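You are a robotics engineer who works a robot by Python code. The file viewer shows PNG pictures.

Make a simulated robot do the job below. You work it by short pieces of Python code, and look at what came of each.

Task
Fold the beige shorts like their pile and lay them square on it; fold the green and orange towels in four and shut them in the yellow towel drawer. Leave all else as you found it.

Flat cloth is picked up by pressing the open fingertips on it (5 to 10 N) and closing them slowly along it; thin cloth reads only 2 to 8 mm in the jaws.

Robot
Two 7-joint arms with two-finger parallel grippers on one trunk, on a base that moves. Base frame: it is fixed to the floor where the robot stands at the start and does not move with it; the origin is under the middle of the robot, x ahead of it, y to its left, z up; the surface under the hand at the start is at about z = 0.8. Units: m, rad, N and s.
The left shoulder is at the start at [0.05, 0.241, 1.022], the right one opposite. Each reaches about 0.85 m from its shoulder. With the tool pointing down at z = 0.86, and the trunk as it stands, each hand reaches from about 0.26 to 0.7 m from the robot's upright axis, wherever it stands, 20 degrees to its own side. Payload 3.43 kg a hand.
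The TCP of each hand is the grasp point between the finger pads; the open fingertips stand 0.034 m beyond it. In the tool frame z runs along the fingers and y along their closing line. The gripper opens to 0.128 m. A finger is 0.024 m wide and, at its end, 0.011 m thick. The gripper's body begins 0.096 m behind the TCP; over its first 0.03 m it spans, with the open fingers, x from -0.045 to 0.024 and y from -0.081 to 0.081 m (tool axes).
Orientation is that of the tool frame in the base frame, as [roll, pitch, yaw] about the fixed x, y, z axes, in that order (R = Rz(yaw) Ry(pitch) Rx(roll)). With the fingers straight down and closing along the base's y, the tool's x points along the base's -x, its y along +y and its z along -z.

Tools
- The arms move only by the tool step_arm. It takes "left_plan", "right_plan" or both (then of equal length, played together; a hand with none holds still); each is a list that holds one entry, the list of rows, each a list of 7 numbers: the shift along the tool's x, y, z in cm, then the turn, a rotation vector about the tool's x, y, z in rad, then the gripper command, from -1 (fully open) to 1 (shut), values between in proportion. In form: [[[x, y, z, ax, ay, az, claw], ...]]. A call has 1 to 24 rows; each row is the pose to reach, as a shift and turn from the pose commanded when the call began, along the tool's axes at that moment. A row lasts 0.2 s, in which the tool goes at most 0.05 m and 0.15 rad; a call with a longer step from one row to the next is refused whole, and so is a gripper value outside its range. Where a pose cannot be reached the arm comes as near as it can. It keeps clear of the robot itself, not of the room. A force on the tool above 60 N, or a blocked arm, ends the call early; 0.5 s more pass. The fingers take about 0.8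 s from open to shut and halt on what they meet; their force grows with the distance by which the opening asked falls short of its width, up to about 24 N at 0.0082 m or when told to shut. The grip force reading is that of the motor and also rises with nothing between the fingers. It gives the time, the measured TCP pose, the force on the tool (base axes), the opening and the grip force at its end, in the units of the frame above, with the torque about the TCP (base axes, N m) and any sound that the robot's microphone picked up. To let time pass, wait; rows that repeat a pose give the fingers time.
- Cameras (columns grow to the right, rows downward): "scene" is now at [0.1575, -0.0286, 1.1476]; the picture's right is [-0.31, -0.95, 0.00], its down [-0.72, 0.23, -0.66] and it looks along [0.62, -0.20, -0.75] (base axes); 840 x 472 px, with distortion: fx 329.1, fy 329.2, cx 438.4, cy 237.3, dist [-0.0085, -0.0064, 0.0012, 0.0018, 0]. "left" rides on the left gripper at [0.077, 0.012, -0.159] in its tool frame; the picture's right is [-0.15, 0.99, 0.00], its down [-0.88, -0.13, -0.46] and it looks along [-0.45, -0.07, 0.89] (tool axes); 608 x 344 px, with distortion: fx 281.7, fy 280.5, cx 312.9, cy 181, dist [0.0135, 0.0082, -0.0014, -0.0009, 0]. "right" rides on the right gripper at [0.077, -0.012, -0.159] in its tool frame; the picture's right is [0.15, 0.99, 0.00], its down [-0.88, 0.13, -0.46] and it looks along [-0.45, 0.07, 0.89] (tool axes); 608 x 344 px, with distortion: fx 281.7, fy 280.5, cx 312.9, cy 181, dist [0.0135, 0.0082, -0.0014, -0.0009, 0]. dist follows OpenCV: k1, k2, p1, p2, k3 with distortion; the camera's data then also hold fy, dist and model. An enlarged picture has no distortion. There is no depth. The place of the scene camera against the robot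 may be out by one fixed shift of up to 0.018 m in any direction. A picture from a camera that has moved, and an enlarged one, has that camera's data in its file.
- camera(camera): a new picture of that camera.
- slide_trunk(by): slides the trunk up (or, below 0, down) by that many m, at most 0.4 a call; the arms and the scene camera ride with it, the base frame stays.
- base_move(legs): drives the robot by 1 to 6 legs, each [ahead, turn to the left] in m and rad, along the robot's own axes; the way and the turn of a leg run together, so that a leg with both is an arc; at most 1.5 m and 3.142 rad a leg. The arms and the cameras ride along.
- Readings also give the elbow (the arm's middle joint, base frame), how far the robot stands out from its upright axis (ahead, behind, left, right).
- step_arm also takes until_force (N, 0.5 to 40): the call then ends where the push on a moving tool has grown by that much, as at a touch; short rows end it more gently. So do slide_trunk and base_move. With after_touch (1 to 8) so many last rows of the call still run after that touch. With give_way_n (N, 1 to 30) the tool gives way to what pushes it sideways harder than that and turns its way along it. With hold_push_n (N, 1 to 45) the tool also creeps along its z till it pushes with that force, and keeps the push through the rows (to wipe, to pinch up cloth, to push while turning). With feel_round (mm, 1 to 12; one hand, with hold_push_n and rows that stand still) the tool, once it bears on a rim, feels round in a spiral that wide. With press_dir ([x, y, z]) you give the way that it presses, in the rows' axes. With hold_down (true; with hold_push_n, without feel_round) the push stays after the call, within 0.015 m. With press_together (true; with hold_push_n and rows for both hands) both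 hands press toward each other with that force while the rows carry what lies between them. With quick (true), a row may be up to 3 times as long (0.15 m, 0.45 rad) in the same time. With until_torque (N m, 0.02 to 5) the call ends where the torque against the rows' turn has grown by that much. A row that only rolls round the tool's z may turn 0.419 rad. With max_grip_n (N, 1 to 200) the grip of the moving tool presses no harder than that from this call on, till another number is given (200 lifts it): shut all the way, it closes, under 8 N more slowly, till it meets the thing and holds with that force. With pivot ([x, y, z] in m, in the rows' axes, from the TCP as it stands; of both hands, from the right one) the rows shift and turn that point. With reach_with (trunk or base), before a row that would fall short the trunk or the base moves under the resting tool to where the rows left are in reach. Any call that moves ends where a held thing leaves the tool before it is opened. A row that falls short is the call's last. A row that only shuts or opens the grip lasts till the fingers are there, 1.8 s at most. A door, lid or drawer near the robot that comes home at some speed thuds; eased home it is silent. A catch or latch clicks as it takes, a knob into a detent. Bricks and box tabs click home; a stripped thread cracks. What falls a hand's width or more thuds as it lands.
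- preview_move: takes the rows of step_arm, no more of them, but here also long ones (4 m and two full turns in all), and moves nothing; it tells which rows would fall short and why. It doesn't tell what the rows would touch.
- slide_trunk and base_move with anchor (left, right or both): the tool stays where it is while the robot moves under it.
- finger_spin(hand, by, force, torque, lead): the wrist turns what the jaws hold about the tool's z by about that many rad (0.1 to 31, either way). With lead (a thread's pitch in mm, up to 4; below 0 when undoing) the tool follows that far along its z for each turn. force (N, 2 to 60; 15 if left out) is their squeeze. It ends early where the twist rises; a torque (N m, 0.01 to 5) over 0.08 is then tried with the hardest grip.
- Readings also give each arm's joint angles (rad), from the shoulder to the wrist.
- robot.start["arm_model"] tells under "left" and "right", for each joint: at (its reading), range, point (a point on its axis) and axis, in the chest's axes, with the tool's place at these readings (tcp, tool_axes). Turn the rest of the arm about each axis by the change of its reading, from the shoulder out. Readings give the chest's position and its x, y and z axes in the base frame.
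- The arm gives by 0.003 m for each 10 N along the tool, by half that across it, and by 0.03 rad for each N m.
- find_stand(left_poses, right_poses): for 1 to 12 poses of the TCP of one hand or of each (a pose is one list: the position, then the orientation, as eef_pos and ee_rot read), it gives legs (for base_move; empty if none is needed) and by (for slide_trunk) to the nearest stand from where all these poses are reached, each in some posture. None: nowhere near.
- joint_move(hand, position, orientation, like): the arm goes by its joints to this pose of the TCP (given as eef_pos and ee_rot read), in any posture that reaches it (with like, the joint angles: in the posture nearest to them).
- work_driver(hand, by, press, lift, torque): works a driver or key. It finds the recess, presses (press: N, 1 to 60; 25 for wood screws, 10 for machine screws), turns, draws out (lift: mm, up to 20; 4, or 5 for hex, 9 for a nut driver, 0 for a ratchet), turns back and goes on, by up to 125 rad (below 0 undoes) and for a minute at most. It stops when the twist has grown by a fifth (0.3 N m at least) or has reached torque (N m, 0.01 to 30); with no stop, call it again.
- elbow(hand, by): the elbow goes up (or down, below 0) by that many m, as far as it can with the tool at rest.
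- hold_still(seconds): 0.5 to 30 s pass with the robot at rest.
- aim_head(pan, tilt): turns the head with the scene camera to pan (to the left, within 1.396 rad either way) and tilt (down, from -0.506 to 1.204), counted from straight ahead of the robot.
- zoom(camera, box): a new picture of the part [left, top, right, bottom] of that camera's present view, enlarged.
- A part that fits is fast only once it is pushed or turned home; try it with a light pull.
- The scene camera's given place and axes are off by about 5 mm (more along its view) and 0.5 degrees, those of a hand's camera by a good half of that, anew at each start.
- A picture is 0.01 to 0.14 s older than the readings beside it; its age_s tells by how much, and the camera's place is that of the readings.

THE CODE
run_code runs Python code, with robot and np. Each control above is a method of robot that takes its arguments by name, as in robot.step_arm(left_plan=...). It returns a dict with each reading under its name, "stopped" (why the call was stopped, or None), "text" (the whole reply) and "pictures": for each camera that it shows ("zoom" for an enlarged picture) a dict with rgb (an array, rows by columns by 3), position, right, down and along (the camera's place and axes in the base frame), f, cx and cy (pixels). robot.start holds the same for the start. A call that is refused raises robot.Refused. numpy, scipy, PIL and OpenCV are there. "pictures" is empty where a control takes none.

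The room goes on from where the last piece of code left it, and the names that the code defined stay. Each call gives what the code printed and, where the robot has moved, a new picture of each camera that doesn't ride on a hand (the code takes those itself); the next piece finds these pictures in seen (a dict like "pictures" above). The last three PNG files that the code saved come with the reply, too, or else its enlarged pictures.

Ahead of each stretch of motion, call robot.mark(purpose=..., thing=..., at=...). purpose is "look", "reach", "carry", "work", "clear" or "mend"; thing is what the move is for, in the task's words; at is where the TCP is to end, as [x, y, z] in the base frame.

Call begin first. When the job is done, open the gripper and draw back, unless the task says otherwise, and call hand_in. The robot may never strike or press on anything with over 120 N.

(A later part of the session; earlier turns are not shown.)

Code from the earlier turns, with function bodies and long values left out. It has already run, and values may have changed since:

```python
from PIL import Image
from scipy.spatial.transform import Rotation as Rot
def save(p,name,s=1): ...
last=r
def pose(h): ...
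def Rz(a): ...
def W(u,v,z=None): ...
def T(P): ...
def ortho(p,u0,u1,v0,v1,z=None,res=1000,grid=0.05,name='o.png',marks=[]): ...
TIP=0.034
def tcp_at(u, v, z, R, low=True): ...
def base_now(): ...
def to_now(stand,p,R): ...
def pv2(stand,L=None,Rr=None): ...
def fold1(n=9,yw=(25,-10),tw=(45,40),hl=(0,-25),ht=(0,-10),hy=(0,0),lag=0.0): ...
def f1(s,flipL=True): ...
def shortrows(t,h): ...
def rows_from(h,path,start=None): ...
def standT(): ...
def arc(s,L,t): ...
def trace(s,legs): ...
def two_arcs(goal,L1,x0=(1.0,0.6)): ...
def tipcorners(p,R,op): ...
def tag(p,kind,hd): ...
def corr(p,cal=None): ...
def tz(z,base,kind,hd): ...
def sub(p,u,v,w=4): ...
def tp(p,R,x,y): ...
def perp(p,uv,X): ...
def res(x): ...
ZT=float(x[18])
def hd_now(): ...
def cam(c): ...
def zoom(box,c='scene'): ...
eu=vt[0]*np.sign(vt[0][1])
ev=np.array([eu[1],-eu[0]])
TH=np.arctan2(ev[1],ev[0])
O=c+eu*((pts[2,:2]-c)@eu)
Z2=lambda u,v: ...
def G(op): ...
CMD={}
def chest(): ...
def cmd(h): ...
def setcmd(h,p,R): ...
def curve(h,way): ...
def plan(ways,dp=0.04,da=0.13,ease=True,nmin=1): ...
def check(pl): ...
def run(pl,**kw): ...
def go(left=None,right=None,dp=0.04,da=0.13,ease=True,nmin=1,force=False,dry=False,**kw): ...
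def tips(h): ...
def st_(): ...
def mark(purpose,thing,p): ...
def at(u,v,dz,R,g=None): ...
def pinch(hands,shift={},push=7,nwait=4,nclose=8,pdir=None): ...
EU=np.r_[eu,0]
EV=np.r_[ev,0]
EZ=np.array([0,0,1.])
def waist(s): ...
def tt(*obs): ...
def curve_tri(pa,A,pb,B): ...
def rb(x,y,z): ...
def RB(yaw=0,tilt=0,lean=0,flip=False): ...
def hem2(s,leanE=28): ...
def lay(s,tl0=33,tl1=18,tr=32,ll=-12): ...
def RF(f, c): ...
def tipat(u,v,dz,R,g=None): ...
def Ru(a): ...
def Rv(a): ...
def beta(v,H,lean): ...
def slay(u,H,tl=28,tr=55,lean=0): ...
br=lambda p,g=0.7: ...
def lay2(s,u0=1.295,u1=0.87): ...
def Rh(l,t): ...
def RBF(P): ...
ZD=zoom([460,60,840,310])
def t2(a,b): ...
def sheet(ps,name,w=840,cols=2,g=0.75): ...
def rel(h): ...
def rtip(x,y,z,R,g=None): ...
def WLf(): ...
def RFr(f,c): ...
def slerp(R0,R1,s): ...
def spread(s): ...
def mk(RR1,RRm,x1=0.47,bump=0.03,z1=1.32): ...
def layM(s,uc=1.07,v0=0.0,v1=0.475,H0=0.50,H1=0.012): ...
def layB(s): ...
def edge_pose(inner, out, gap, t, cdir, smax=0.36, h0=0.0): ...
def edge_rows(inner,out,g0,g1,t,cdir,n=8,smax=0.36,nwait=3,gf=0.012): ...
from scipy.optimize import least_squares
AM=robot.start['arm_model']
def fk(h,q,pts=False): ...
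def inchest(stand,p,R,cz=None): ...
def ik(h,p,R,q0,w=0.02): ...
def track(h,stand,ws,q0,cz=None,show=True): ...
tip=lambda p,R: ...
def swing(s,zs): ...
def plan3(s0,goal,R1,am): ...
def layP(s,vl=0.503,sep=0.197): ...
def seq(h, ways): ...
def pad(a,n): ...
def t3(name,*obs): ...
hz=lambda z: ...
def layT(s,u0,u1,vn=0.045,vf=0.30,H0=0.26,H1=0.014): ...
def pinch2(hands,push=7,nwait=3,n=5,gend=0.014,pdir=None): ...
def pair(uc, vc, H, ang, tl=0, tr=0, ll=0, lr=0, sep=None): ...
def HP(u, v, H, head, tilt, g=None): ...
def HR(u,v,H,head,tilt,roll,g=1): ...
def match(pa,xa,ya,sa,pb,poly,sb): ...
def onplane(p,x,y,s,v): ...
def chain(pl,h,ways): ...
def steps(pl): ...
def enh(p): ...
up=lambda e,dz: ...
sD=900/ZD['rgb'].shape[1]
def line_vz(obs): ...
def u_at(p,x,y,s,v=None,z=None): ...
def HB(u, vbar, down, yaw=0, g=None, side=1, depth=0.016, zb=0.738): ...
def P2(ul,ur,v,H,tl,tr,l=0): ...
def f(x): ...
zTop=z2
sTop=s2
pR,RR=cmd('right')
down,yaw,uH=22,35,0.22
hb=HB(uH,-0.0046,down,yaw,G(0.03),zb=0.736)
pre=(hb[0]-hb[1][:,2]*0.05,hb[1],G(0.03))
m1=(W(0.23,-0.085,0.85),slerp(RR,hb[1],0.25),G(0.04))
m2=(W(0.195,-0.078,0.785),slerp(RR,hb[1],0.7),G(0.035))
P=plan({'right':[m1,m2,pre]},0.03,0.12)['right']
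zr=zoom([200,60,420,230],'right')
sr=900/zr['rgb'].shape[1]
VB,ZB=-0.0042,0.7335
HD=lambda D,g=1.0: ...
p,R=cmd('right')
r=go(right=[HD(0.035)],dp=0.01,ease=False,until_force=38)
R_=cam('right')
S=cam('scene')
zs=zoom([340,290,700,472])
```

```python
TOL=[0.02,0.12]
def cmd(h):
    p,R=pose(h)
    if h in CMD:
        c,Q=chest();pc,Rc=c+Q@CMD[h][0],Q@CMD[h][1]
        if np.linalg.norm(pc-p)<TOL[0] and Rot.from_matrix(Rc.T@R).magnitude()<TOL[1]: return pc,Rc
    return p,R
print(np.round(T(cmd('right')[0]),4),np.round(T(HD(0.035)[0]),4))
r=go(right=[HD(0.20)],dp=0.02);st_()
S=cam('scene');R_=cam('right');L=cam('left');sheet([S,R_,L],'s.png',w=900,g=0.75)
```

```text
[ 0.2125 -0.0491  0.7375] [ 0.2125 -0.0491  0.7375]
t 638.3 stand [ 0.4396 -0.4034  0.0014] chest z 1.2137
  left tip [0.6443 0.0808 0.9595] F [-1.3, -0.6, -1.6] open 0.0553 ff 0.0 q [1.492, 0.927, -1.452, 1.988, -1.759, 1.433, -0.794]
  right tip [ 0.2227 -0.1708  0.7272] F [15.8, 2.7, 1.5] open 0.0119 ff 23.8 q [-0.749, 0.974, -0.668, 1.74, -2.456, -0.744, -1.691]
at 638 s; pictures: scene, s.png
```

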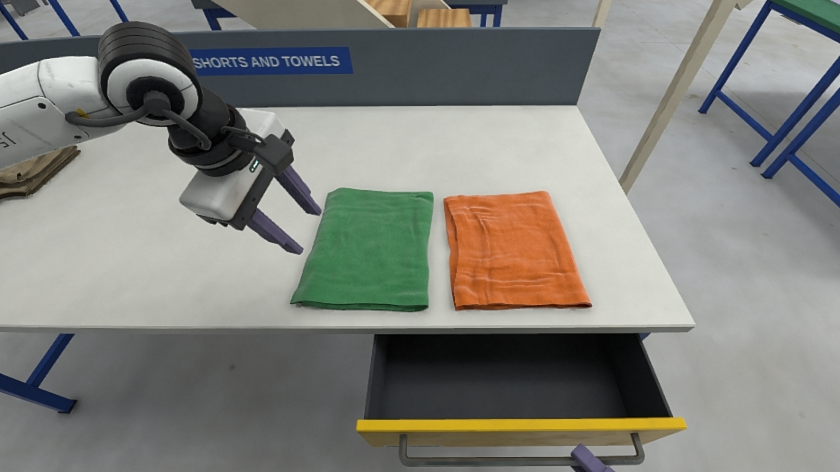

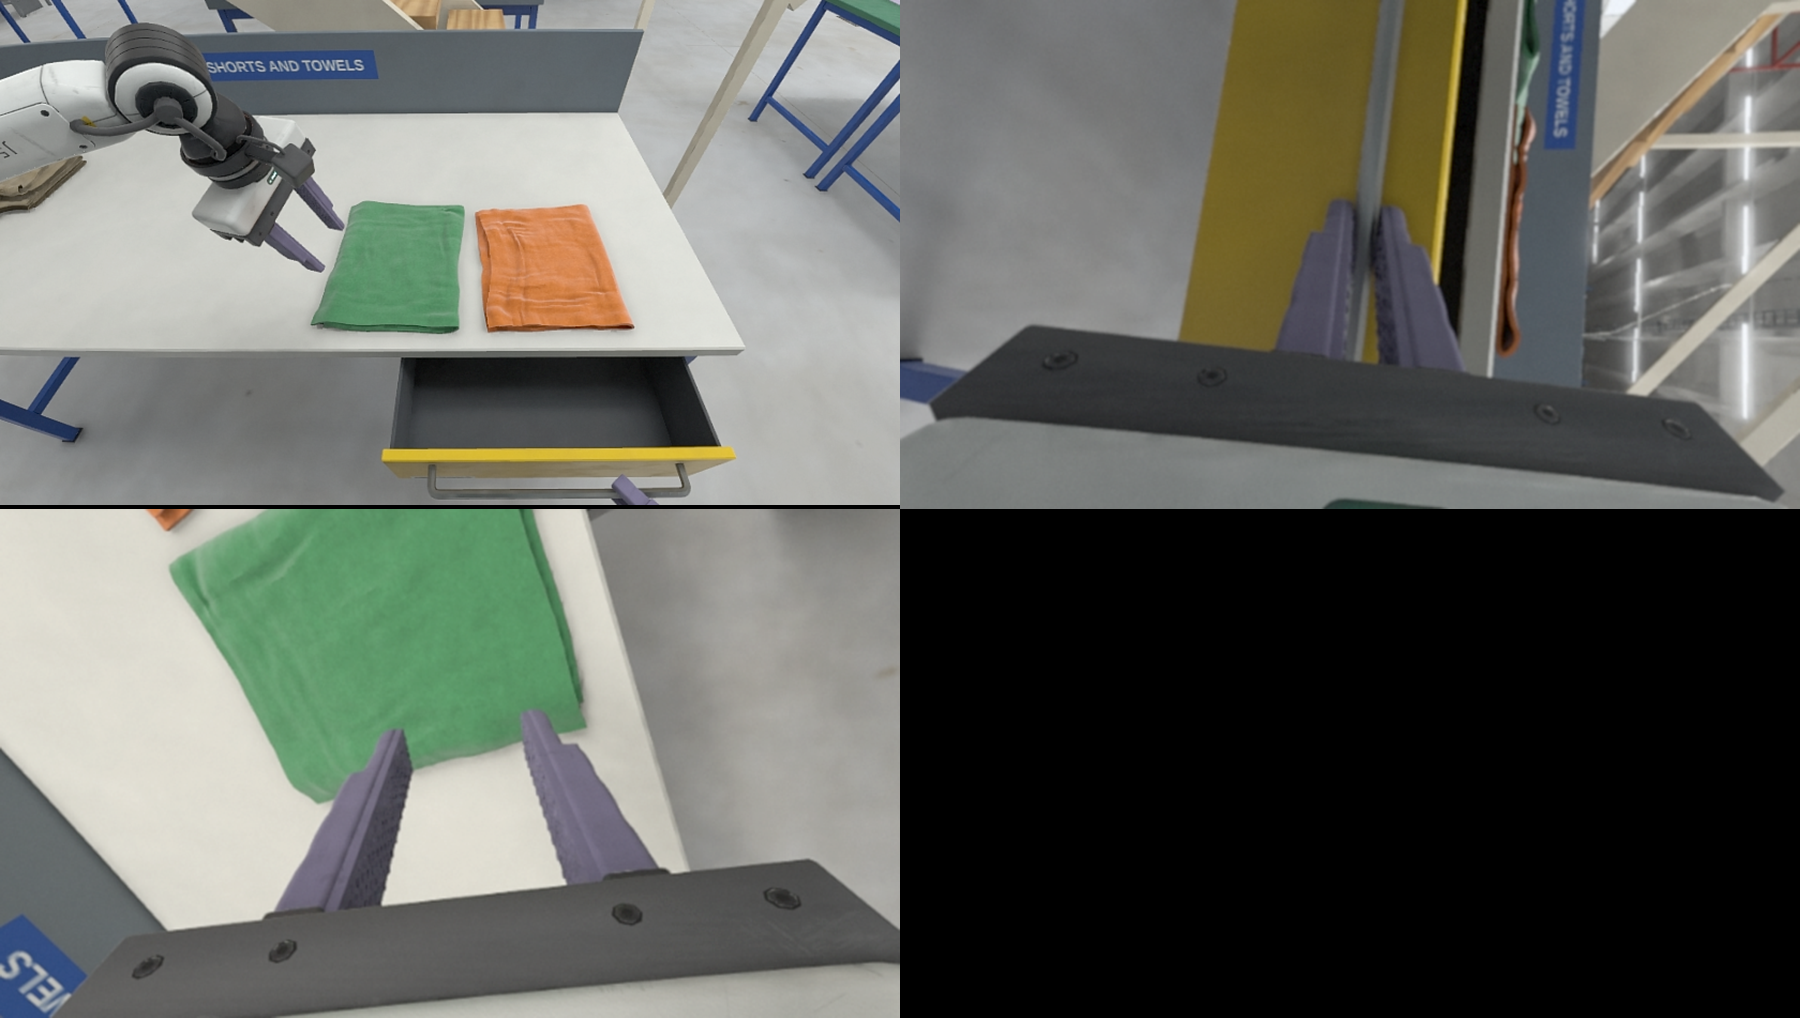

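```python
zs=zoom([345,325,700,472]);save(br(zs,0.45),'a.png',1.8);ss=1.8
S19=S
vf=0.04-0.189
for nm,(x,y) in {'frontTL':(357,431),'frontTR':(687,428)}.items(): print(nm,u_at(S,x,y,1,v=vf),u_at(S,x,y,1,z=0.765))
print('right cam front top',u_at(R_,548,150,900/608,v=vf))
go(right=[HD(0.275)],dp=0.01,ease=False,dry=True)
```

```text
frontTL [ 0.571 -0.149  0.761] [ 0.57  -0.15   0.765]
frontTR [ 0.07  -0.149  0.764] [ 0.071 -0.149  0.765]
right cam front top [ 0.283 -0.149  0.764]
8 rows: every row is in reach
at 638 s; pictures: scene, a.png
```

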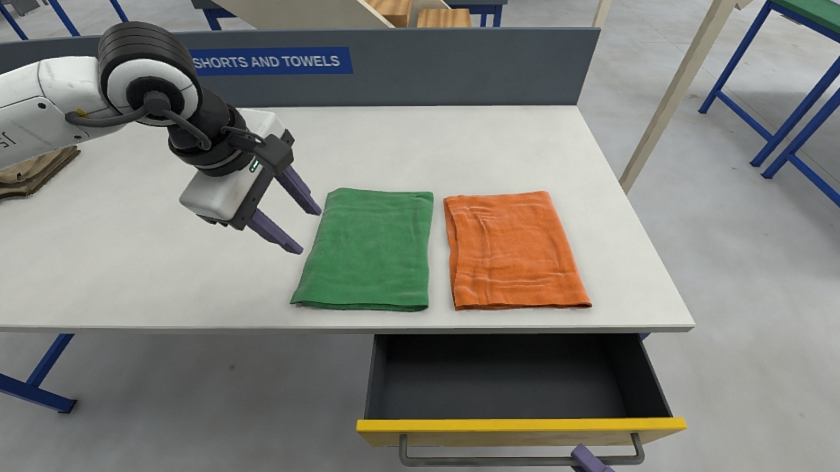

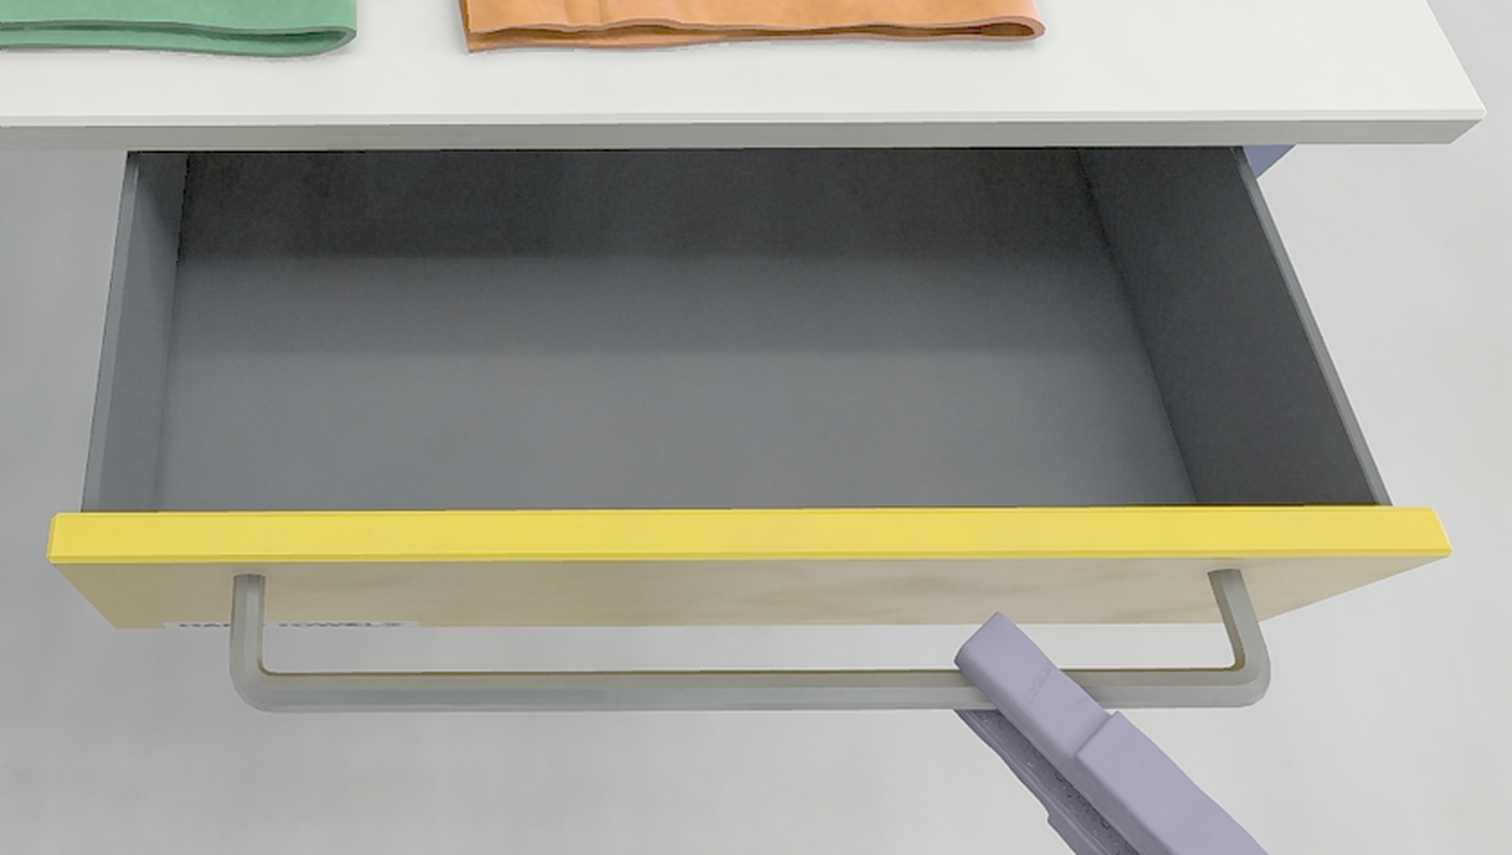

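```python
for zt in(0.755,0.745,0.735):
    a=u_at(zs,102,500,ss,z=zt);b=u_at(zs,1375,500,ss,z=zt);w=a[0]-b[0]
    zz=np.linspace(0.55,0.70,151);ws=[u_at(zs,159,500,ss,z=z)[0]-u_at(zs,1196,500,ss,z=z)[0] for z in zz]
    print(zt,a,b,round(w,3),'floor',zz[np.argmin(np.abs(np.array(ws)-w))])
print('front inner top',u_at(zs,700,510,ss,z=0.764))
r=go(right=[HD(0.275)],dp=0.01,ease=False,until_force=18);st_()
R_=cam('right');L=cam('left');sheet([R_,L],'s.png',w=900,g=0.75)
```

```text
0.755 [ 0.557 -0.128  0.755] [ 0.085 -0.131  0.755] 0.472 floor 0.624
0.745 [ 0.559 -0.126  0.745] [ 0.078 -0.129  0.745] 0.481 floor 0.61
0.735 [ 0.561 -0.124  0.735] [ 0.072 -0.127  0.735] 0.489 floor 0.599
front inner top [ 0.337 -0.135  0.764]
t 641.8 stand [ 0.4396 -0.4033  0.0014] chest z 1.2141
  left tip [0.644  0.0809 0.9595] F [-1.2, -0.5, -1.5] open 0.0553 ff 0.1 q [1.492, 0.927, -1.452, 1.988, -1.759, 1.433, -0.794]
  right tip [ 0.2226 -0.2446  0.7274] F [16.5, -1.0, 4.7] open 0.0119 ff 24.0 q [-0.803, 0.99, -0.829, 1.677, -2.41, -0.953, -1.817]
at 642 s; pictures: scene, s.png
```

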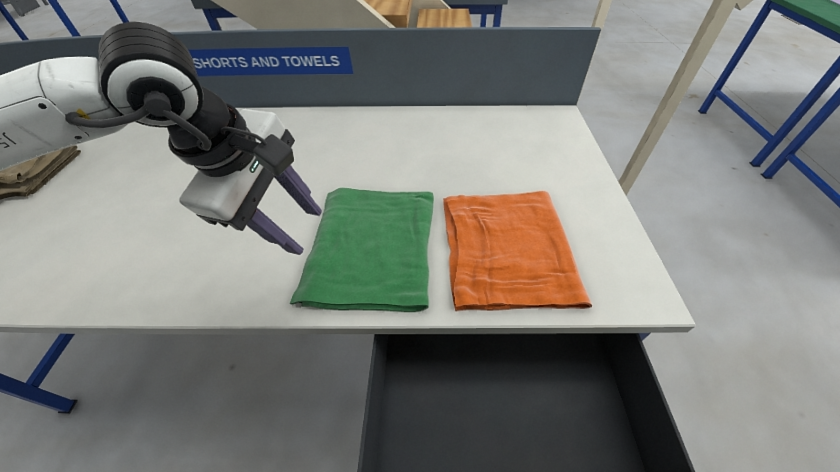

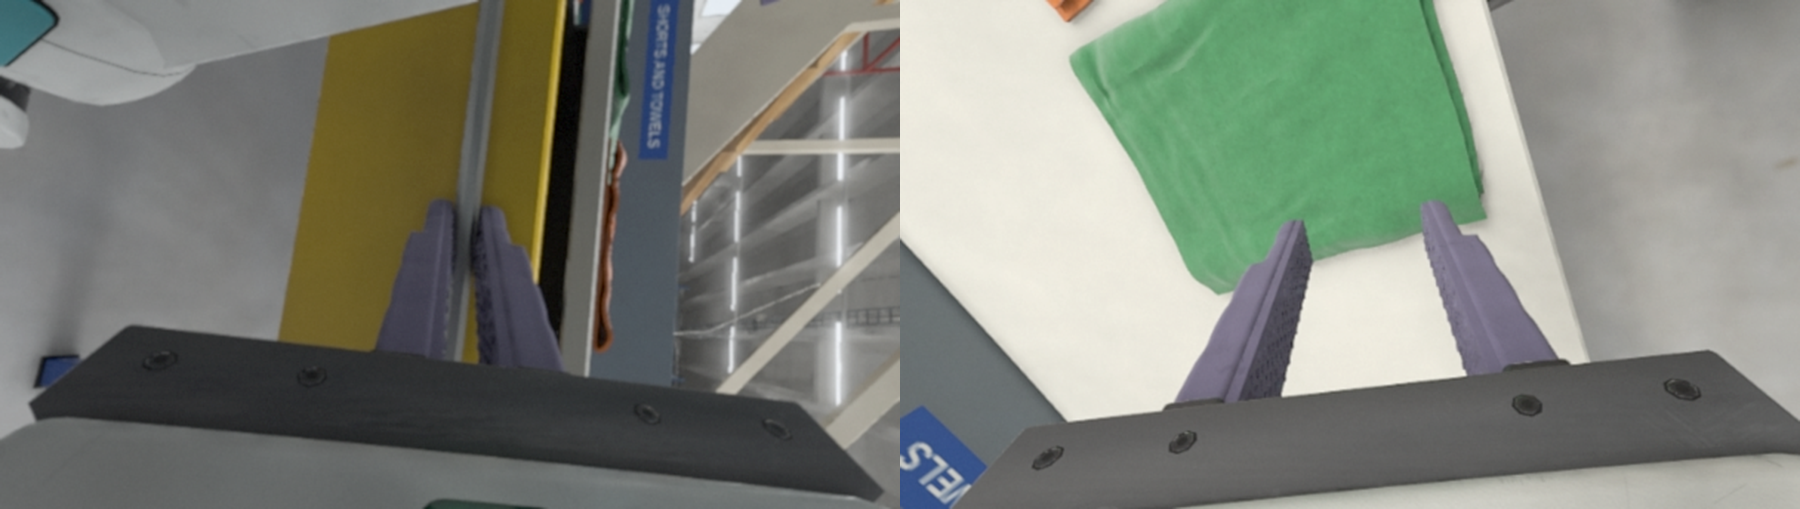

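```python
ortho(L,0.40,0.78,-0.02,0.38,z=ZT+0.009,res=2200,grid=0.02,name='o.png')
TOL[:]=[0.02,0.12]
pR,RR=cmd('right');g30=G(0.032);g64=G(0.064)
hL,hR=P2(0.662,0.492,0.197,0.06,5,20)
hL=(hL[0],hL[1],g64);hR=(hR[0],hR[1],g64)
def tryp(u1,v1,z1_,fr1,u2,v2,z2_,fr2):
    w0=(pR-EV*0.028-EU*0.022+EZ*0.012,RR,g30)
    w1=(W(u1,v1,z1_),slerp(RR,hR[1],fr1),G(0.04));w2=(W(u2,v2,z2_),slerp(RR,hR[1],fr2),G(0.055));w3=(W(0.36,0.02,0.91),slerp(RR,hR[1],0.92),g64)
    return [w0,w1,w2,w3,hR]
for a in[(0.16,-0.29,0.83,0.1,0.20,-0.13,0.86,0.6),(0.15,-0.29,0.83,0.2,0.18,-0.13,0.86,0.7),(0.16,-0.28,0.82,0.05,0.22,-0.10,0.85,0.5)]:
    print(a,end=' ');go(right=tryp(*a),dp=0.035,dry=True)
```

```text
(0.16, -0.29, 0.83, 0.1, 0.2, -0.13, 0.86, 0.6) 24 rows: right hand would fall short: row 15, 16, 17, 18, 19, 20, 21, 22, 23, 24 (row 15: joint 2, 7 at its end (1 is at the shoulder); short by 0.031 m and 0.07 rad; another posture of the arm reaches the last pose; with reach_with the robot looks for a place from which the rows are in reach)
(0.15, -0.29, 0.83, 0.2, 0.18, -0.13, 0.86, 0.7) 25 rows: right hand would fall short: row 14, 15, 16, 17, 18, 19, 20, 21, 22, 23, 24 (row 14: joint 2, 7 at its end (1 is at the shoulder); short by 0.022 m and 0.035 rad; another posture of the arm reaches the last pose; with reach_with the robot looks for a place from which the rows are in reach)
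(0.16, -0.28, 0.82, 0.05, 0.22, -0.1, 0.85, 0.5) 23 rows: right hand would fall short: row 14, 15, 16, 17, 18, 19, 20, 21, 22, 23 (row 14: joint 2, 7 at its end (1 is at the shoulder); short by 0.009 m and 0.017 rad; another posture of the arm reaches the last pose; with reach_with the robot looks for a place from which the rows are in reach)
at 642 s; pictures: scene, o.png
```

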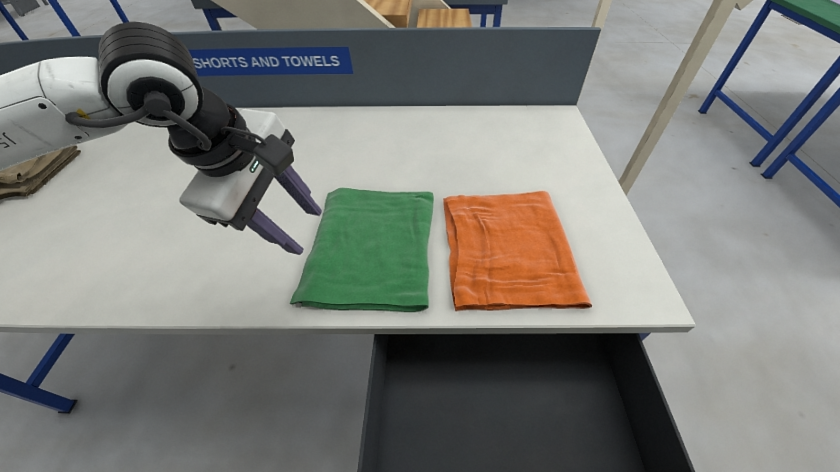

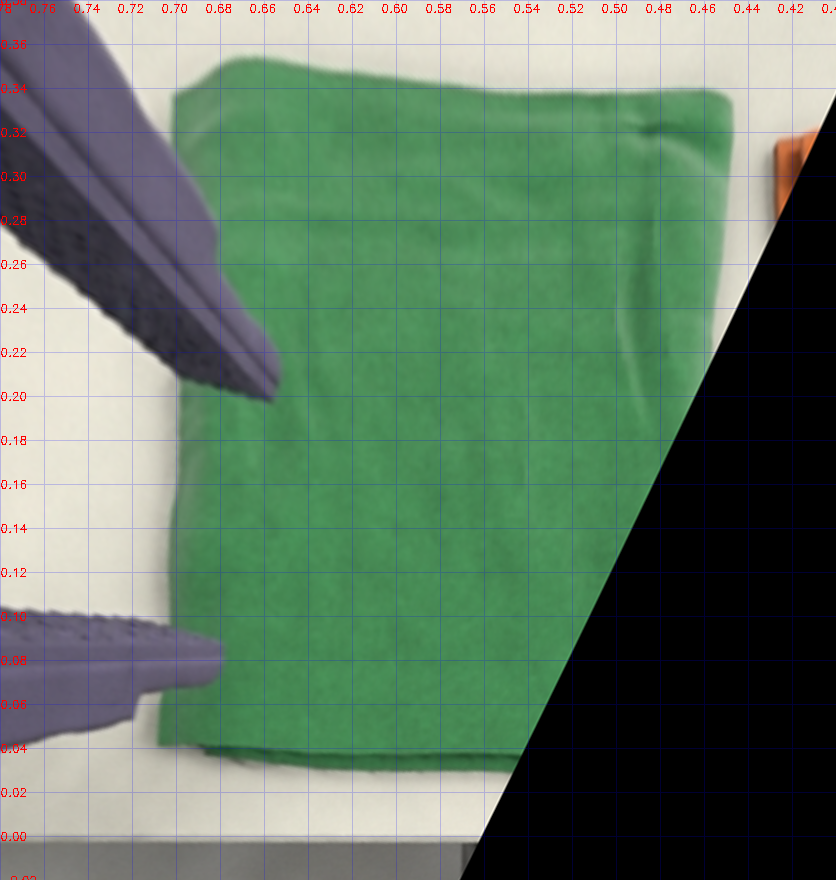

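```python
import inspect
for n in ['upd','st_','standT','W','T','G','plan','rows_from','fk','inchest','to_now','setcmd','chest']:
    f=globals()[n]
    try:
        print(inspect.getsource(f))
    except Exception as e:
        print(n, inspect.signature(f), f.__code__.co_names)
print(np.round(AM['right']['range'],2))
print(last['text'])
p=cam('scene');Image.fromarray(p['rgb']).save('s.png')
p=cam('right');Image.fromarray(p['rgb']).save('r.png')
print(O,EU,EV,TIP)
```

```text
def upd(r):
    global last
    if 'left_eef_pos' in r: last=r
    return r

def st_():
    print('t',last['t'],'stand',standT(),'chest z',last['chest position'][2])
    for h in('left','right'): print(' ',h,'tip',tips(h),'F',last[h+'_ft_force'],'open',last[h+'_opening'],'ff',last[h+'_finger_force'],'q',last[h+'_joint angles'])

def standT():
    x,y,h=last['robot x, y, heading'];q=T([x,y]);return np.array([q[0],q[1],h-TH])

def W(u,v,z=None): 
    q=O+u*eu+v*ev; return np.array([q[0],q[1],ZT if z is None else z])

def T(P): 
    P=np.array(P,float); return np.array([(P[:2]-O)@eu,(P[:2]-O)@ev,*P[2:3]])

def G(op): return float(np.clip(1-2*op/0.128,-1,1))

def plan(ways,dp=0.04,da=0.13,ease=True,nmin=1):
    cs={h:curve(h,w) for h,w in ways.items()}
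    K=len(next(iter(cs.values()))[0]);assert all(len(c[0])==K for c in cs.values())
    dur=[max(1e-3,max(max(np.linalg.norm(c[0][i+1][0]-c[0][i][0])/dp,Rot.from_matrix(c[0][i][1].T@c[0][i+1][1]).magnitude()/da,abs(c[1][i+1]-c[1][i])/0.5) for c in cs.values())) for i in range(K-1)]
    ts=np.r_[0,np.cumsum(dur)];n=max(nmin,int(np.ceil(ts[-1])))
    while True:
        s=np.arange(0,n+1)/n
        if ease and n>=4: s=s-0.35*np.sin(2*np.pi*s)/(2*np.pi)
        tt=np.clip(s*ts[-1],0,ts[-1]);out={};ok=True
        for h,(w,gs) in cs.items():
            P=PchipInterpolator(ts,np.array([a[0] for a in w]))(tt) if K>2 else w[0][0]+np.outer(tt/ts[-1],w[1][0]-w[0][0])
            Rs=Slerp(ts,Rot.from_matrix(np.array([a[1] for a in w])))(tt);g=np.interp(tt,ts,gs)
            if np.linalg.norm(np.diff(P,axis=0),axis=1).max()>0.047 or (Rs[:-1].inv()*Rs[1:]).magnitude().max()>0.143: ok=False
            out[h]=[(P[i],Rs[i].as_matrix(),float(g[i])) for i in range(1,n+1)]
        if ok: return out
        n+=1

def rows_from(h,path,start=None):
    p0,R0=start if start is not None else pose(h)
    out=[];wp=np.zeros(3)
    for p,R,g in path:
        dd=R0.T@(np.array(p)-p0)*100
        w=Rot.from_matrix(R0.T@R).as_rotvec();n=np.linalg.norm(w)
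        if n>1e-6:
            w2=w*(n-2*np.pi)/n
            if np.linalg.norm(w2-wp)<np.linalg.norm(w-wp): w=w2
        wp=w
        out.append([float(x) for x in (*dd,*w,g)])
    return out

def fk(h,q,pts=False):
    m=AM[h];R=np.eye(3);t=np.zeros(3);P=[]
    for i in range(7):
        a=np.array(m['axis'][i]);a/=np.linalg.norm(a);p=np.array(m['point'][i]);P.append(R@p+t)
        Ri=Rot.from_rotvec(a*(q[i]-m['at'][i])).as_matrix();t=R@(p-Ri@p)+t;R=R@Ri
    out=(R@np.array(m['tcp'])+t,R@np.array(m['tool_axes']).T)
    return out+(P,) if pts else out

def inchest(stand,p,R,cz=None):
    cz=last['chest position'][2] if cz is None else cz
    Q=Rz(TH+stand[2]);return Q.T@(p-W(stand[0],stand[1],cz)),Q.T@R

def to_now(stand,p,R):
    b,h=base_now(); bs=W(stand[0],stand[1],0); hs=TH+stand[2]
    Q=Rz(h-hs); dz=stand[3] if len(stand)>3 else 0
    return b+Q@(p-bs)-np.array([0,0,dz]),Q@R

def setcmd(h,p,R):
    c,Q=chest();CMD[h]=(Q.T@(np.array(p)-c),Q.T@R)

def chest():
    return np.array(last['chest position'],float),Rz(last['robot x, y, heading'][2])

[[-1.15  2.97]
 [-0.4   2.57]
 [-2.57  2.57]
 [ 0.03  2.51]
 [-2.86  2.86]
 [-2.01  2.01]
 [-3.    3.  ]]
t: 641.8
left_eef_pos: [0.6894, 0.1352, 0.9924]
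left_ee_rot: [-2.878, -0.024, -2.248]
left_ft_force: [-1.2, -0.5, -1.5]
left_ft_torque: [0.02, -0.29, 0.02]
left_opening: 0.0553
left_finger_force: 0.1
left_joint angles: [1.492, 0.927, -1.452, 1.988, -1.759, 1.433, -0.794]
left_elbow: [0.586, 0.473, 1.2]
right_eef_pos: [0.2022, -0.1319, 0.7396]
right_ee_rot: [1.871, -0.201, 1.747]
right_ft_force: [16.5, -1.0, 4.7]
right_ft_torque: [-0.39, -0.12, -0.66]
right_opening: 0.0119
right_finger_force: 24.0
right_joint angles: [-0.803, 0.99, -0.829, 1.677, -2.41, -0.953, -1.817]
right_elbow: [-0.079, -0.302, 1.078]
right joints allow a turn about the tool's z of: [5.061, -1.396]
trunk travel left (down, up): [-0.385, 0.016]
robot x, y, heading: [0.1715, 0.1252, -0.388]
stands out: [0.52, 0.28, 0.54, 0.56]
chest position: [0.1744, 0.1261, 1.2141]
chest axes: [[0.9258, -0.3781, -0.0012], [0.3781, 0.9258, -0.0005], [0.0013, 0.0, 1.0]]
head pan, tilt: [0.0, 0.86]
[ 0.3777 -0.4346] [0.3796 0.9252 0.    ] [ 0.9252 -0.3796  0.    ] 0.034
at 642 s; pictures: s.png, r.png
```

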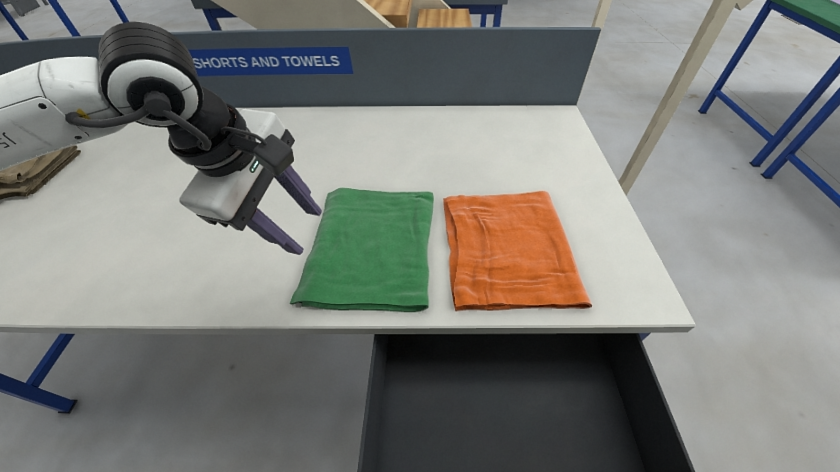

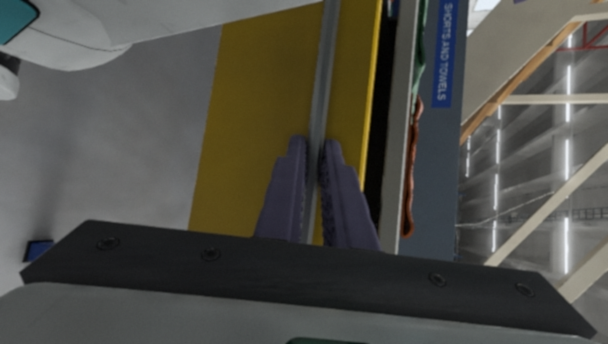

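```python
stand=standT();print(stand)
pR,RR=pose('right');q0=np.array(last['right_joint angles'])
print(T(pR),RR.round(2))
hL,hR=P2(0.662,0.492,0.197,0.05,5,20)
g64=G(0.064)
hL=(hL[0],hL[1],g64);hR=(hR[0],hR[1],g64)
qT,e=ik('right',*inchest(stand,hR[0],hR[1]),[1.7,0.95,-1.6,1.94,-1.38,1.49,-0.58]);print(qT.round(2),e)
def fkT(h,q,stand=stand):
    p,R,P=fk(h,q,True);Q=Rz(TH+stand[2]);c=W(stand[0],stand[1],last['chest position'][2])
    return Q@p+c,Q@R,[Q@a+c for a in P]
def uvw(x): return np.array([x@EU,x@EV,x@EZ])
w0=(pR-EV*0.028-EU*0.022+EZ*0.012,RR)
q1,e=ik('right',*inchest(stand,*w0),q0);print(q1.round(2),e)
for s in np.linspace(0,1,11):
    q=q1+(qT-q1)*s;p,R,P=fkT('right',q)
    print(round(s,1),'tip',T(tip(p,R)).round(3),'z',uvw(R[:,2]).round(2),'x',uvw(R[:,0]).round(2),'elbow',T(P[3]).round(2),'wrist',T(P[5]).round(2))
```

```text
[ 0.4396 -0.4033  0.0014]
[ 0.2134 -0.2773  0.7396] [[-0.17  0.32  0.93]
 [ 0.96 -0.14  0.23]
 [ 0.2   0.94 -0.29]]
[ 1.38 -0.06 -1.58  0.58 -1.38  1.2  -1.  ] 0.0017646822006266072
[-0.88  1.04 -0.83  1.67 -2.41 -1.05 -1.82] 2.29989844013396e-05
0.0 tip [ 0.211 -0.279  0.742] z [ 0.56  0.77 -0.29] x [ 0.83 -0.53  0.2 ] elbow [-0.06 -0.47  1.1 ] wrist [ 0.06 -0.49  0.82]
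0.1 tip [ 0.22  -0.236  0.664] z [ 0.51  0.75 -0.41] x [ 0.86 -0.44  0.26] elbow [-0.04 -0.46  1.05] wrist [ 0.08 -0.44  0.78]
0.2 tip [ 0.241 -0.185  0.6  ] z [ 0.49  0.7  -0.52] x [ 0.87 -0.35  0.34] elbow [-0.02 -0.43  1.01] wrist [ 0.11 -0.38  0.74]
0.3 tip [ 0.275 -0.129  0.556] z [ 0.49  0.63 -0.6 ] x [ 0.87 -0.27  0.42] elbow [ 0.01 -0.39  0.97] wrist [ 0.14 -0.3   0.72]
0.4 tip [ 0.316 -0.068  0.533] z [ 0.51  0.54 -0.67] x [ 0.85 -0.2   0.49] elbow [ 0.04 -0.34  0.95] wrist [ 0.18 -0.21  0.71]
0.5 tip [ 0.362 -0.007  0.534] z [ 0.54  0.44 -0.72] x [ 0.83 -0.14  0.54] elbow [ 0.07 -0.28  0.94] wrist [ 0.22 -0.13  0.73]
0.6 tip [0.405 0.051 0.559] z [ 0.56  0.33 -0.76] x [ 0.82 -0.09  0.56] elbow [ 0.1  -0.21  0.95] wrist [ 0.25 -0.04  0.76]
0.7 tip [0.441 0.103 0.605] z [ 0.55  0.22 -0.81] x [ 0.83 -0.06  0.55] elbow [ 0.13 -0.15  0.98] wrist [0.29 0.04 0.82]
0.8 tip [0.467 0.146 0.671] z [ 0.51  0.12 -0.85] x [ 0.86 -0.04  0.51] elbow [ 0.17 -0.1   1.03] wrist [0.33 0.11 0.9 ]
0.9 tip [0.484 0.178 0.753] z [ 0.44  0.05 -0.9 ] x [ 0.9  -0.02  0.44] elbow [ 0.2  -0.07  1.09] wrist [0.36 0.17 1.  ]
1.0 tip [0.492 0.197 0.849] z [ 0.34  0.   -0.94] x [0.94 0.   0.34] elbow [ 0.24 -0.05  1.15] wrist [0.4 0.2 1.1]
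at 642 s; pictures: none, as the robot has not moved
```

```python
from scipy.optimize import minimize
g30=G(0.032)
hL,hR=P2(0.662,0.492,0.197,0.06,5,20);hL=(hL[0],hL[1],g64);hR=(hR[0],hR[1],g64)
w0=(pR-EV*0.03-EU*0.022+EZ*0.012,RR,g30)
def mk(ways):
    return plan({'right':ways},0.045,0.13,True,1)
res=[]
rng=np.random.default_rng(0)
import time
t0=time.time()
for i in range(120):
    a=(rng.uniform(0.17,0.25),rng.uniform(-0.30,-0.22),rng.uniform(0.81,0.86));fa=rng.uniform(0,0.5)
    b=(rng.uniform(0.2,0.36),rng.uniform(-0.2,-0.03),rng.uniform(0.85,0.92));fb=rng.uniform(max(fa,0.4),1.0)
    Ra=slerp(RR,hR[1],fa);Rb=slerp(RR,hR[1],fb)
    wa=(W(*a)-Ra[:,2]*TIP,Ra,G(0.04));wb=(W(*b)-Rb[:,2]*TIP,Rb,G(0.055))
    pl=mk([w0,wa,wb,hR]);t=check(pl)
    ok='every row' in t
    if ok: res.append((len(pl['right']),a,fa,b,fb));print(len(pl['right']),np.round(a,3),round(fa,2),np.round(b,3),round(fb,2))
    if i==0: print(t)
    if time.time()-t0>100: break
print(i,len(res))
```

```text
right hand would fall short: row 9, 10, 11, 12, 13, 14, 15, 16, 17, 18, 19, 20, 21, 22, 23 (row 9: joint 4 at its end (1 is at the shoulder); short by 0.031 m and 0.105 rad; another posture of the arm reaches the last pose; with reach_with the robot looks for a place from which the rows are in reach)
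119 0
at 642 s; pictures: scene
```

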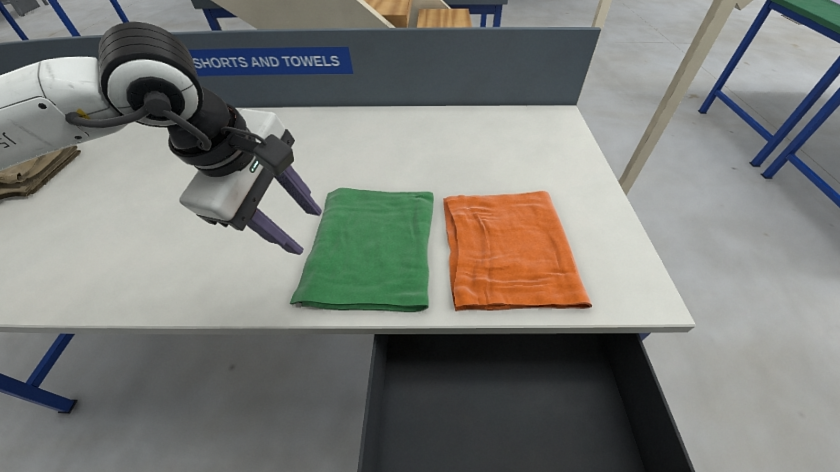

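```python
p_,R_,P_=fkT('right',q0);print([T(a).round(3) for a in P_])
rg=np.array(AM['right']['range'])
qT,e=ik('right',*inchest(stand,hR[0],hR[1]),[1.38,-0.06,-1.58,0.58,-1.38,1.2,-1.0]);print(qT.round(2),e)
q1,e=ik('right',*inchest(stand,w0[0],w0[1]),q0)
def floorz(P):
    u,v=P[0],P[1]
    sg=lambda x:1/(1+np.exp(-x/0.006))
    zt=0.80+0.0
    return 0.60+ (0.775-0.60)*sg(v+0.275)*sg(u-0.04)+ (0.83-0.775)*sg(v+0.04)
S=np.linspace(0,1,21)
def qpath(x):
    x=x.reshape(3,7)
    return np.array([q1+(qT-q1)*s+sum(x[k]*np.sin((k+1)*np.pi*s) for k in range(3)) for s in S])
def cost(x):
    Q=qpath(x);F=[fkT('right',q) for q in Q];r=[]
    tp=np.array([T(tip(f[0],f[1])) for f in F])
    r+=list(np.diff(tp,axis=0).ravel()*6)
    r+=list(np.diff(Q,axis=0).ravel()*0.6)
    for i in range(len(F)-1): r+=list(Rot.from_matrix(F[i][1].T@F[i+1][1]).as_rotvec()*1.5)
    for f,t_ in zip(F,tp):
        r.append(40*max(0,floorz(t_)+0.025-t_[2]))
    r+=list((10*np.maximum(0,Q-(rg[:,1]-0.2))).ravel())+list((10*np.maximum(0,(rg[:,0]+0.2)-Q)).ravel())
    return np.array(r)
x0=np.zeros((3,7));x0[0,3]=0.8
s_=least_squares(cost,x0.ravel(),max_nfev=40)
Q=qpath(s_.x)
for q in Q:
    p,R,P=fkT('right',q)
    print(q.round(2),'tip',T(tip(p,R)).round(3),'z',uvw(R[:,2]).round(2),'x',uvw(R[:,0]).round(2),'elb',T(P[3]).round(2))
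```

```text
[array([ 0.263, -0.353,  1.214]), array([ 0.198, -0.353,  1.214]), array([ 0.121, -0.39 ,  1.179]), array([-0.053, -0.474,  1.078]), array([-0.021, -0.476,  0.985]), array([ 0.079, -0.462,  0.808]), array([ 0.11 , -0.42 ,  0.792])]
[ 1.39 -0.05 -1.58  0.6  -1.38  1.22 -0.98] 2.9638227337881986e-05
[-0.88  1.04 -0.83  1.67 -2.41 -1.05 -1.82] tip [ 0.211 -0.281  0.742] z [ 0.56  0.77 -0.29] x [ 0.83 -0.53  0.2 ] elb [-0.06 -0.47  1.1 ]
[-0.83  1.13 -0.9   1.77 -2.38 -1.02 -1.8 ] tip [ 0.225 -0.271  0.763] z [ 0.61  0.74 -0.28] x [ 0.79 -0.56  0.26] elb [-0.08 -0.45  1.11]
[-0.78  1.22 -0.95  1.88 -2.34 -0.97 -1.78] tip [ 0.239 -0.262  0.782] z [ 0.66  0.7  -0.28] x [ 0.75 -0.58  0.32] elb [-0.09 -0.43  1.12]
[-0.71  1.3  -1.    1.97 -2.3  -0.9  -1.75] tip [ 0.252 -0.25   0.797] z [ 0.69  0.66 -0.3 ] x [ 0.72 -0.59  0.38] elb [-0.1  -0.41  1.13]
[-0.62  1.36 -1.05  2.06 -2.25 -0.81 -1.71] tip [ 0.264 -0.233  0.806] z [ 0.72  0.61 -0.32] x [ 0.69 -0.59  0.42] elb [-0.1  -0.39  1.14]
[-0.5   1.39 -1.08  2.13 -2.19 -0.68 -1.66] tip [ 0.277 -0.212  0.812] z [ 0.74  0.57 -0.35] x [ 0.67 -0.58  0.47] elb [-0.1  -0.38  1.15]
[-0.35  1.41 -1.11  2.19 -2.13 -0.53 -1.6 ] tip [ 0.291 -0.186  0.815] z [ 0.76  0.53 -0.39] x [ 0.65 -0.57  0.5 ] elb [-0.1  -0.37  1.15]
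[-0.18  1.4  -1.13  2.22 -2.06 -0.35 -1.53] tip [ 0.304 -0.157  0.818] z [ 0.77  0.48 -0.42] x [ 0.64 -0.55  0.53] elb [-0.1  -0.36  1.14]
[ 0.    1.37 -1.15  2.24 -1.99 -0.16 -1.46] tip [ 0.318 -0.125  0.822] z [ 0.77  0.44 -0.46] x [ 0.64 -0.53  0.56] elb [-0.1  -0.34  1.14]
[ 0.19  1.32 -1.17  2.24 -1.92  0.03 -1.37] tip [ 0.331 -0.093  0.829] z [ 0.77  0.39 -0.5 ] x [ 0.64 -0.5   0.59] elb [-0.1  -0.33  1.12]
[ 0.38  1.25 -1.19  2.2  -1.85  0.22 -1.29] tip [ 0.345 -0.061  0.837] z [ 0.77  0.34 -0.55] x [ 0.64 -0.46  0.61] elb [-0.09 -0.3   1.11]
[ 0.57  1.16 -1.23  2.15 -1.78  0.39 -1.21] tip [ 0.359 -0.03   0.846] z [ 0.76  0.28 -0.59] x [ 0.65 -0.43  0.63] elb [-0.08 -0.27  1.1 ]
[ 0.74  1.06 -1.26  2.07 -1.72  0.55 -1.13] tip [0.373 0.    0.855] z [ 0.74  0.23 -0.64] x [ 0.67 -0.39  0.63] elb [-0.06 -0.24  1.09]
[ 0.89  0.95 -1.31  1.96 -1.66  0.69 -1.07] tip [0.387 0.03  0.861] z [ 0.71  0.18 -0.68] x [ 0.7  -0.35  0.63] elb [-0.04 -0.2   1.09]
[ 1.02  0.82 -1.35  1.82 -1.61  0.8  -1.02] tip [0.402 0.059 0.864] z [ 0.67  0.14 -0.73] x [ 0.73 -0.31  0.61] elb [-0.01 -0.16  1.1 ]
[ 1.12  0.69 -1.4   1.66 -1.57  0.9  -0.98] tip [0.418 0.088 0.864] z [ 0.62  0.1  -0.78] x [ 0.77 -0.26  0.58] elb [ 0.02 -0.12  1.11]
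[ 1.2   0.55 -1.44  1.48 -1.52  0.98 -0.96] tip [0.433 0.116 0.862] z [ 0.56  0.06 -0.83] x [ 0.82 -0.21  0.54] elb [ 0.05 -0.1   1.12]
[ 1.27  0.4  -1.48  1.28 -1.49  1.05 -0.95] tip [0.448 0.142 0.858] z [ 0.5   0.04 -0.86] x [ 0.86 -0.16  0.49] elb [ 0.1  -0.07  1.13]
[ 1.32  0.26 -1.52  1.06 -1.45  1.11 -0.95] tip [0.463 0.165 0.855] z [ 0.44  0.02 -0.9 ] x [ 0.89 -0.11  0.44] elb [ 0.14 -0.06  1.14]
[ 1.36  0.11 -1.55  0.84 -1.41  1.16 -0.97] tip [0.478 0.184 0.855] z [ 0.39  0.01 -0.92] x [ 0.92 -0.05  0.39] elb [ 0.19 -0.05  1.15]
[ 1.39 -0.05 -1.58  0.6  -1.38  1.22 -0.98] tip [0.492 0.197 0.859] z [ 0.34 -0.   -0.94] x [ 0.94 -0.    0.34] elb [ 0.23 -0.05  1.16]
at 642 s; pictures: none, as the robot has not moved
```

```python
def fromQ(Q,g0,g1):
    ws=[]
    for i,q in enumerate(Q):
        p,R,P=fkT('right',q);ws.append((p,R,g0+(g1-g0)*min(1,max(0,(i-4)/10))))
    return ws
ws=fromQ(Q,g30,g64)
print(T(tip(*ws[0][:2])),T(tip(*w0[:2])))
print(robot.preview_move(right_plan=[rows_from('right',ws,pose('right'))])['text'])
```

```text
[ 0.2105 -0.2809  0.7417] [ 0.2105 -0.2809  0.7417]
every row is in reach
at 642 s; pictures: scene
```

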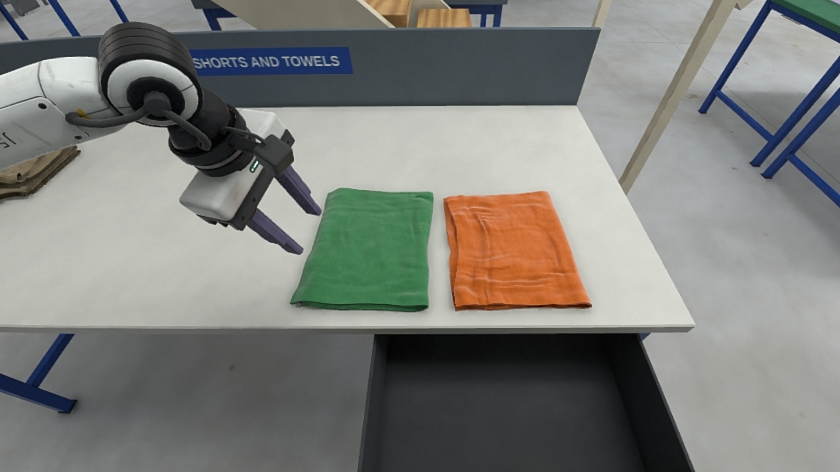

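```python
def handpts(h,p,R,op):
    P=[]
    for sy in(-1,1):
        for z,t_ in((0.034,0.011),(0.017,0.012),(0.0,0.014),(-0.03,0.018),(-0.06,0.024),(-0.09,0.028)):
            for x in(-0.012,0.012):
                P+= [(x,sy*op/2,z),(x,sy*(op/2+t_),z)]
    for z in(-0.096,-0.126):
        for x in(-0.045,0.024):
            for y in(-0.081,-0.04,0,0.04,0.081): P.append((x,y,z))
    for z in(-0.16,-0.2):
        for x,y in((-0.045,0),(0,0.055),(0,-0.055),(0.045,0)): P.append((x,y,z))
    for y in(-0.035,0.035):
        for x,z in((0.1,-0.15),(0.06,-0.135),(0.1,-0.185)): P.append((x,y,z))
    P=np.array(P)@R.T+p
    return np.stack([(P[:,:2]-O)@eu,(P[:,:2]-O)@ev,P[:,2]],1)
def sdbox(P,lo,hi):
    lo=np.array(lo);hi=np.array(hi);q=np.maximum(lo-P,P-hi);return np.linalg.norm(np.maximum(q,0),axis=1)+np.minimum(q.max(1),0)
def boxes(D=0.263):
    s=0.263-D
    return {'panel':((0.07,-0.231+s,0.60),(0.572,-0.209+s,0.764)),'wr':((0.073,-0.21+s,0.6),(0.085,0.1,0.76)),'wl':((0.557,-0.21+s,0.6),(0.569,0.1,0.76)),
     'bar':((0.15,-0.2725+s,0.728),(0.50,-0.2615+s,0.739)),'table':((0.0,0.0,0.769),(2,0.8,0.7992)),'floor':((0.07,-0.21+s,0.59),(0.57,0.1,0.62))}
def clear(h,p,R,op,D=0.263):
    P=handpts(h,p,R,op);return {k:sdbox(P,*b).min() for k,b in boxes(D).items()}
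w0=(pR-EV*0.036-EU*0.024+EZ*0.012,RR,g30)
q1,e=ik('right',*inchest(stand,w0[0],w0[1]),q0)
ops=[0.032+(0.064-0.032)*min(1,max(0,(i-6)/10)) for i in range(21)]
def cost(x):
    Q=qpath(x);F=[fkT('right',q) for q in Q];r=[]
    tp=np.array([T(tip(f[0],f[1])) for f in F])
    r+=list(np.diff(tp,axis=0).ravel()*6)
    r+=list(np.diff(Q,axis=0).ravel()*0.6)
    for i in range(len(F)-1): r+=list(Rot.from_matrix(F[i][1].T@F[i+1][1]).as_rotvec()*1.5)
    for i,f in enumerate(F):
        c=clear('right',f[0],f[1],ops[i])
        m=min(0.035,0.008+0.006*i)
        r+=[60*max(0,m-c['bar']),60*max(0,0.035-c['panel']),60*max(0,0.035-c['wr']),60*max(0,0.05-c['table'])]
    r+=list((10*np.maximum(0,Q-(rg[:,1]-0.2))).ravel())+list((10*np.maximum(0,(rg[:,0]+0.2)-Q)).ravel())
    return np.array(r)
s_=least_squares(cost,s_.x,max_nfev=30)
Q=qpath(s_.x);ws=[]
for q,op in zip(Q,ops):
    p,R,P=fkT('right',q);ws.append((p,R,G(op)))
    print(q.round(2),'tip',T(tip(p,R)).round(3),{k:round(v,3) for k,v in clear('right',p,R,op).items() if v<0.08})
print(robot.preview_move(right_plan=[rows_from('right',ws,pose('right'))])['text'])
print(steps({'right':ws}))
```

```text
[-0.89  1.04 -0.84  1.65 -2.42 -1.07 -1.82] tip [ 0.209 -0.287  0.742] {'panel': np.float64(0.04), 'bar': np.float64(0.014)}
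[-0.87  1.14 -0.89  1.78 -2.38 -1.04 -1.81] tip [ 0.222 -0.282  0.767] {'panel': np.float64(0.04), 'bar': np.float64(0.013)}
[-0.84  1.24 -0.94  1.89 -2.33 -1.   -1.79] tip [ 0.236 -0.275  0.789] {'panel': np.float64(0.045), 'bar': np.float64(0.023)}
[-0.79  1.32 -0.98  2.   -2.29 -0.93 -1.77] tip [ 0.249 -0.265  0.806] {'panel': np.float64(0.042), 'bar': np.float64(0.039)}
[-0.7   1.39 -1.02  2.1  -2.23 -0.84 -1.73] tip [ 0.263 -0.248  0.818] {'panel': np.float64(0.037), 'bar': np.float64(0.052)}
[-0.58  1.44 -1.05  2.18 -2.17 -0.71 -1.68] tip [ 0.278 -0.226  0.826] {'panel': np.float64(0.035), 'bar': np.float64(0.065)}
[-0.43  1.46 -1.07  2.25 -2.1  -0.55 -1.62] tip [ 0.292 -0.199  0.83 ] {'panel': np.float64(0.04), 'bar': np.float64(0.062)}
[-0.24  1.46 -1.1   2.29 -2.03 -0.37 -1.54] tip [ 0.305 -0.168  0.834] {'panel': np.float64(0.051), 'bar': np.float64(0.068)}
[-0.04  1.43 -1.12  2.3  -1.95 -0.18 -1.46] tip [ 0.317 -0.135  0.838] {'panel': np.float64(0.054)}
[ 0.18  1.38 -1.15  2.29 -1.87  0.02 -1.37] tip [ 0.328 -0.1    0.844] {'panel': np.float64(0.07)}
[ 0.39  1.3  -1.18  2.25 -1.8   0.22 -1.28] tip [ 0.34  -0.066  0.851] {'table': np.float64(0.071)}
[ 0.59  1.2  -1.22  2.18 -1.72  0.4  -1.2 ] tip [ 0.353 -0.033  0.859] {'table': np.float64(0.064)}
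[ 0.77  1.09 -1.27  2.08 -1.66  0.56 -1.13] tip [ 0.368 -0.001  0.866] {'table': np.float64(0.052)}
[ 0.92  0.97 -1.32  1.96 -1.6   0.69 -1.06] tip [0.384 0.029 0.87 ] {'table': np.float64(0.05)}
[ 1.05  0.83 -1.37  1.81 -1.55  0.81 -1.02] tip [0.4   0.058 0.871] {'table': np.float64(0.053)}
[ 1.15  0.69 -1.42  1.65 -1.5   0.9  -0.99] tip [0.417 0.087 0.869] {'table': np.float64(0.054)}
[ 1.23  0.54 -1.47  1.46 -1.47  0.98 -0.97] tip [0.433 0.115 0.865] {'table': np.float64(0.053)}
[ 1.29  0.4  -1.5   1.26 -1.44  1.05 -0.96] tip [0.449 0.142 0.86 ] {'table': np.float64(0.051)}
[ 1.33  0.25 -1.53  1.05 -1.42  1.11 -0.96] tip [0.464 0.166 0.857] {'table': np.float64(0.05)}
[ 1.36  0.1  -1.56  0.83 -1.4   1.16 -0.97] tip [0.478 0.184 0.856] {'table': np.float64(0.051)}
[ 1.39 -0.05 -1.58  0.6  -1.38  1.22 -0.98] tip [0.492 0.197 0.859] {'table': np.float64(0.056)}
right hand would fall short: row 15, 16, 17, 18, 19, 20, 21 (row 15: joint 3, 5 at its end (1 is at the shoulder); short by 0.019 m and 0.052 rad; another posture of the arm reaches the last pose; with reach_with the robot looks for a place from which the rows are in reach)
{'right': (np.float64(0.039), 0.091)}
at 642 s; pictures: scene
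```

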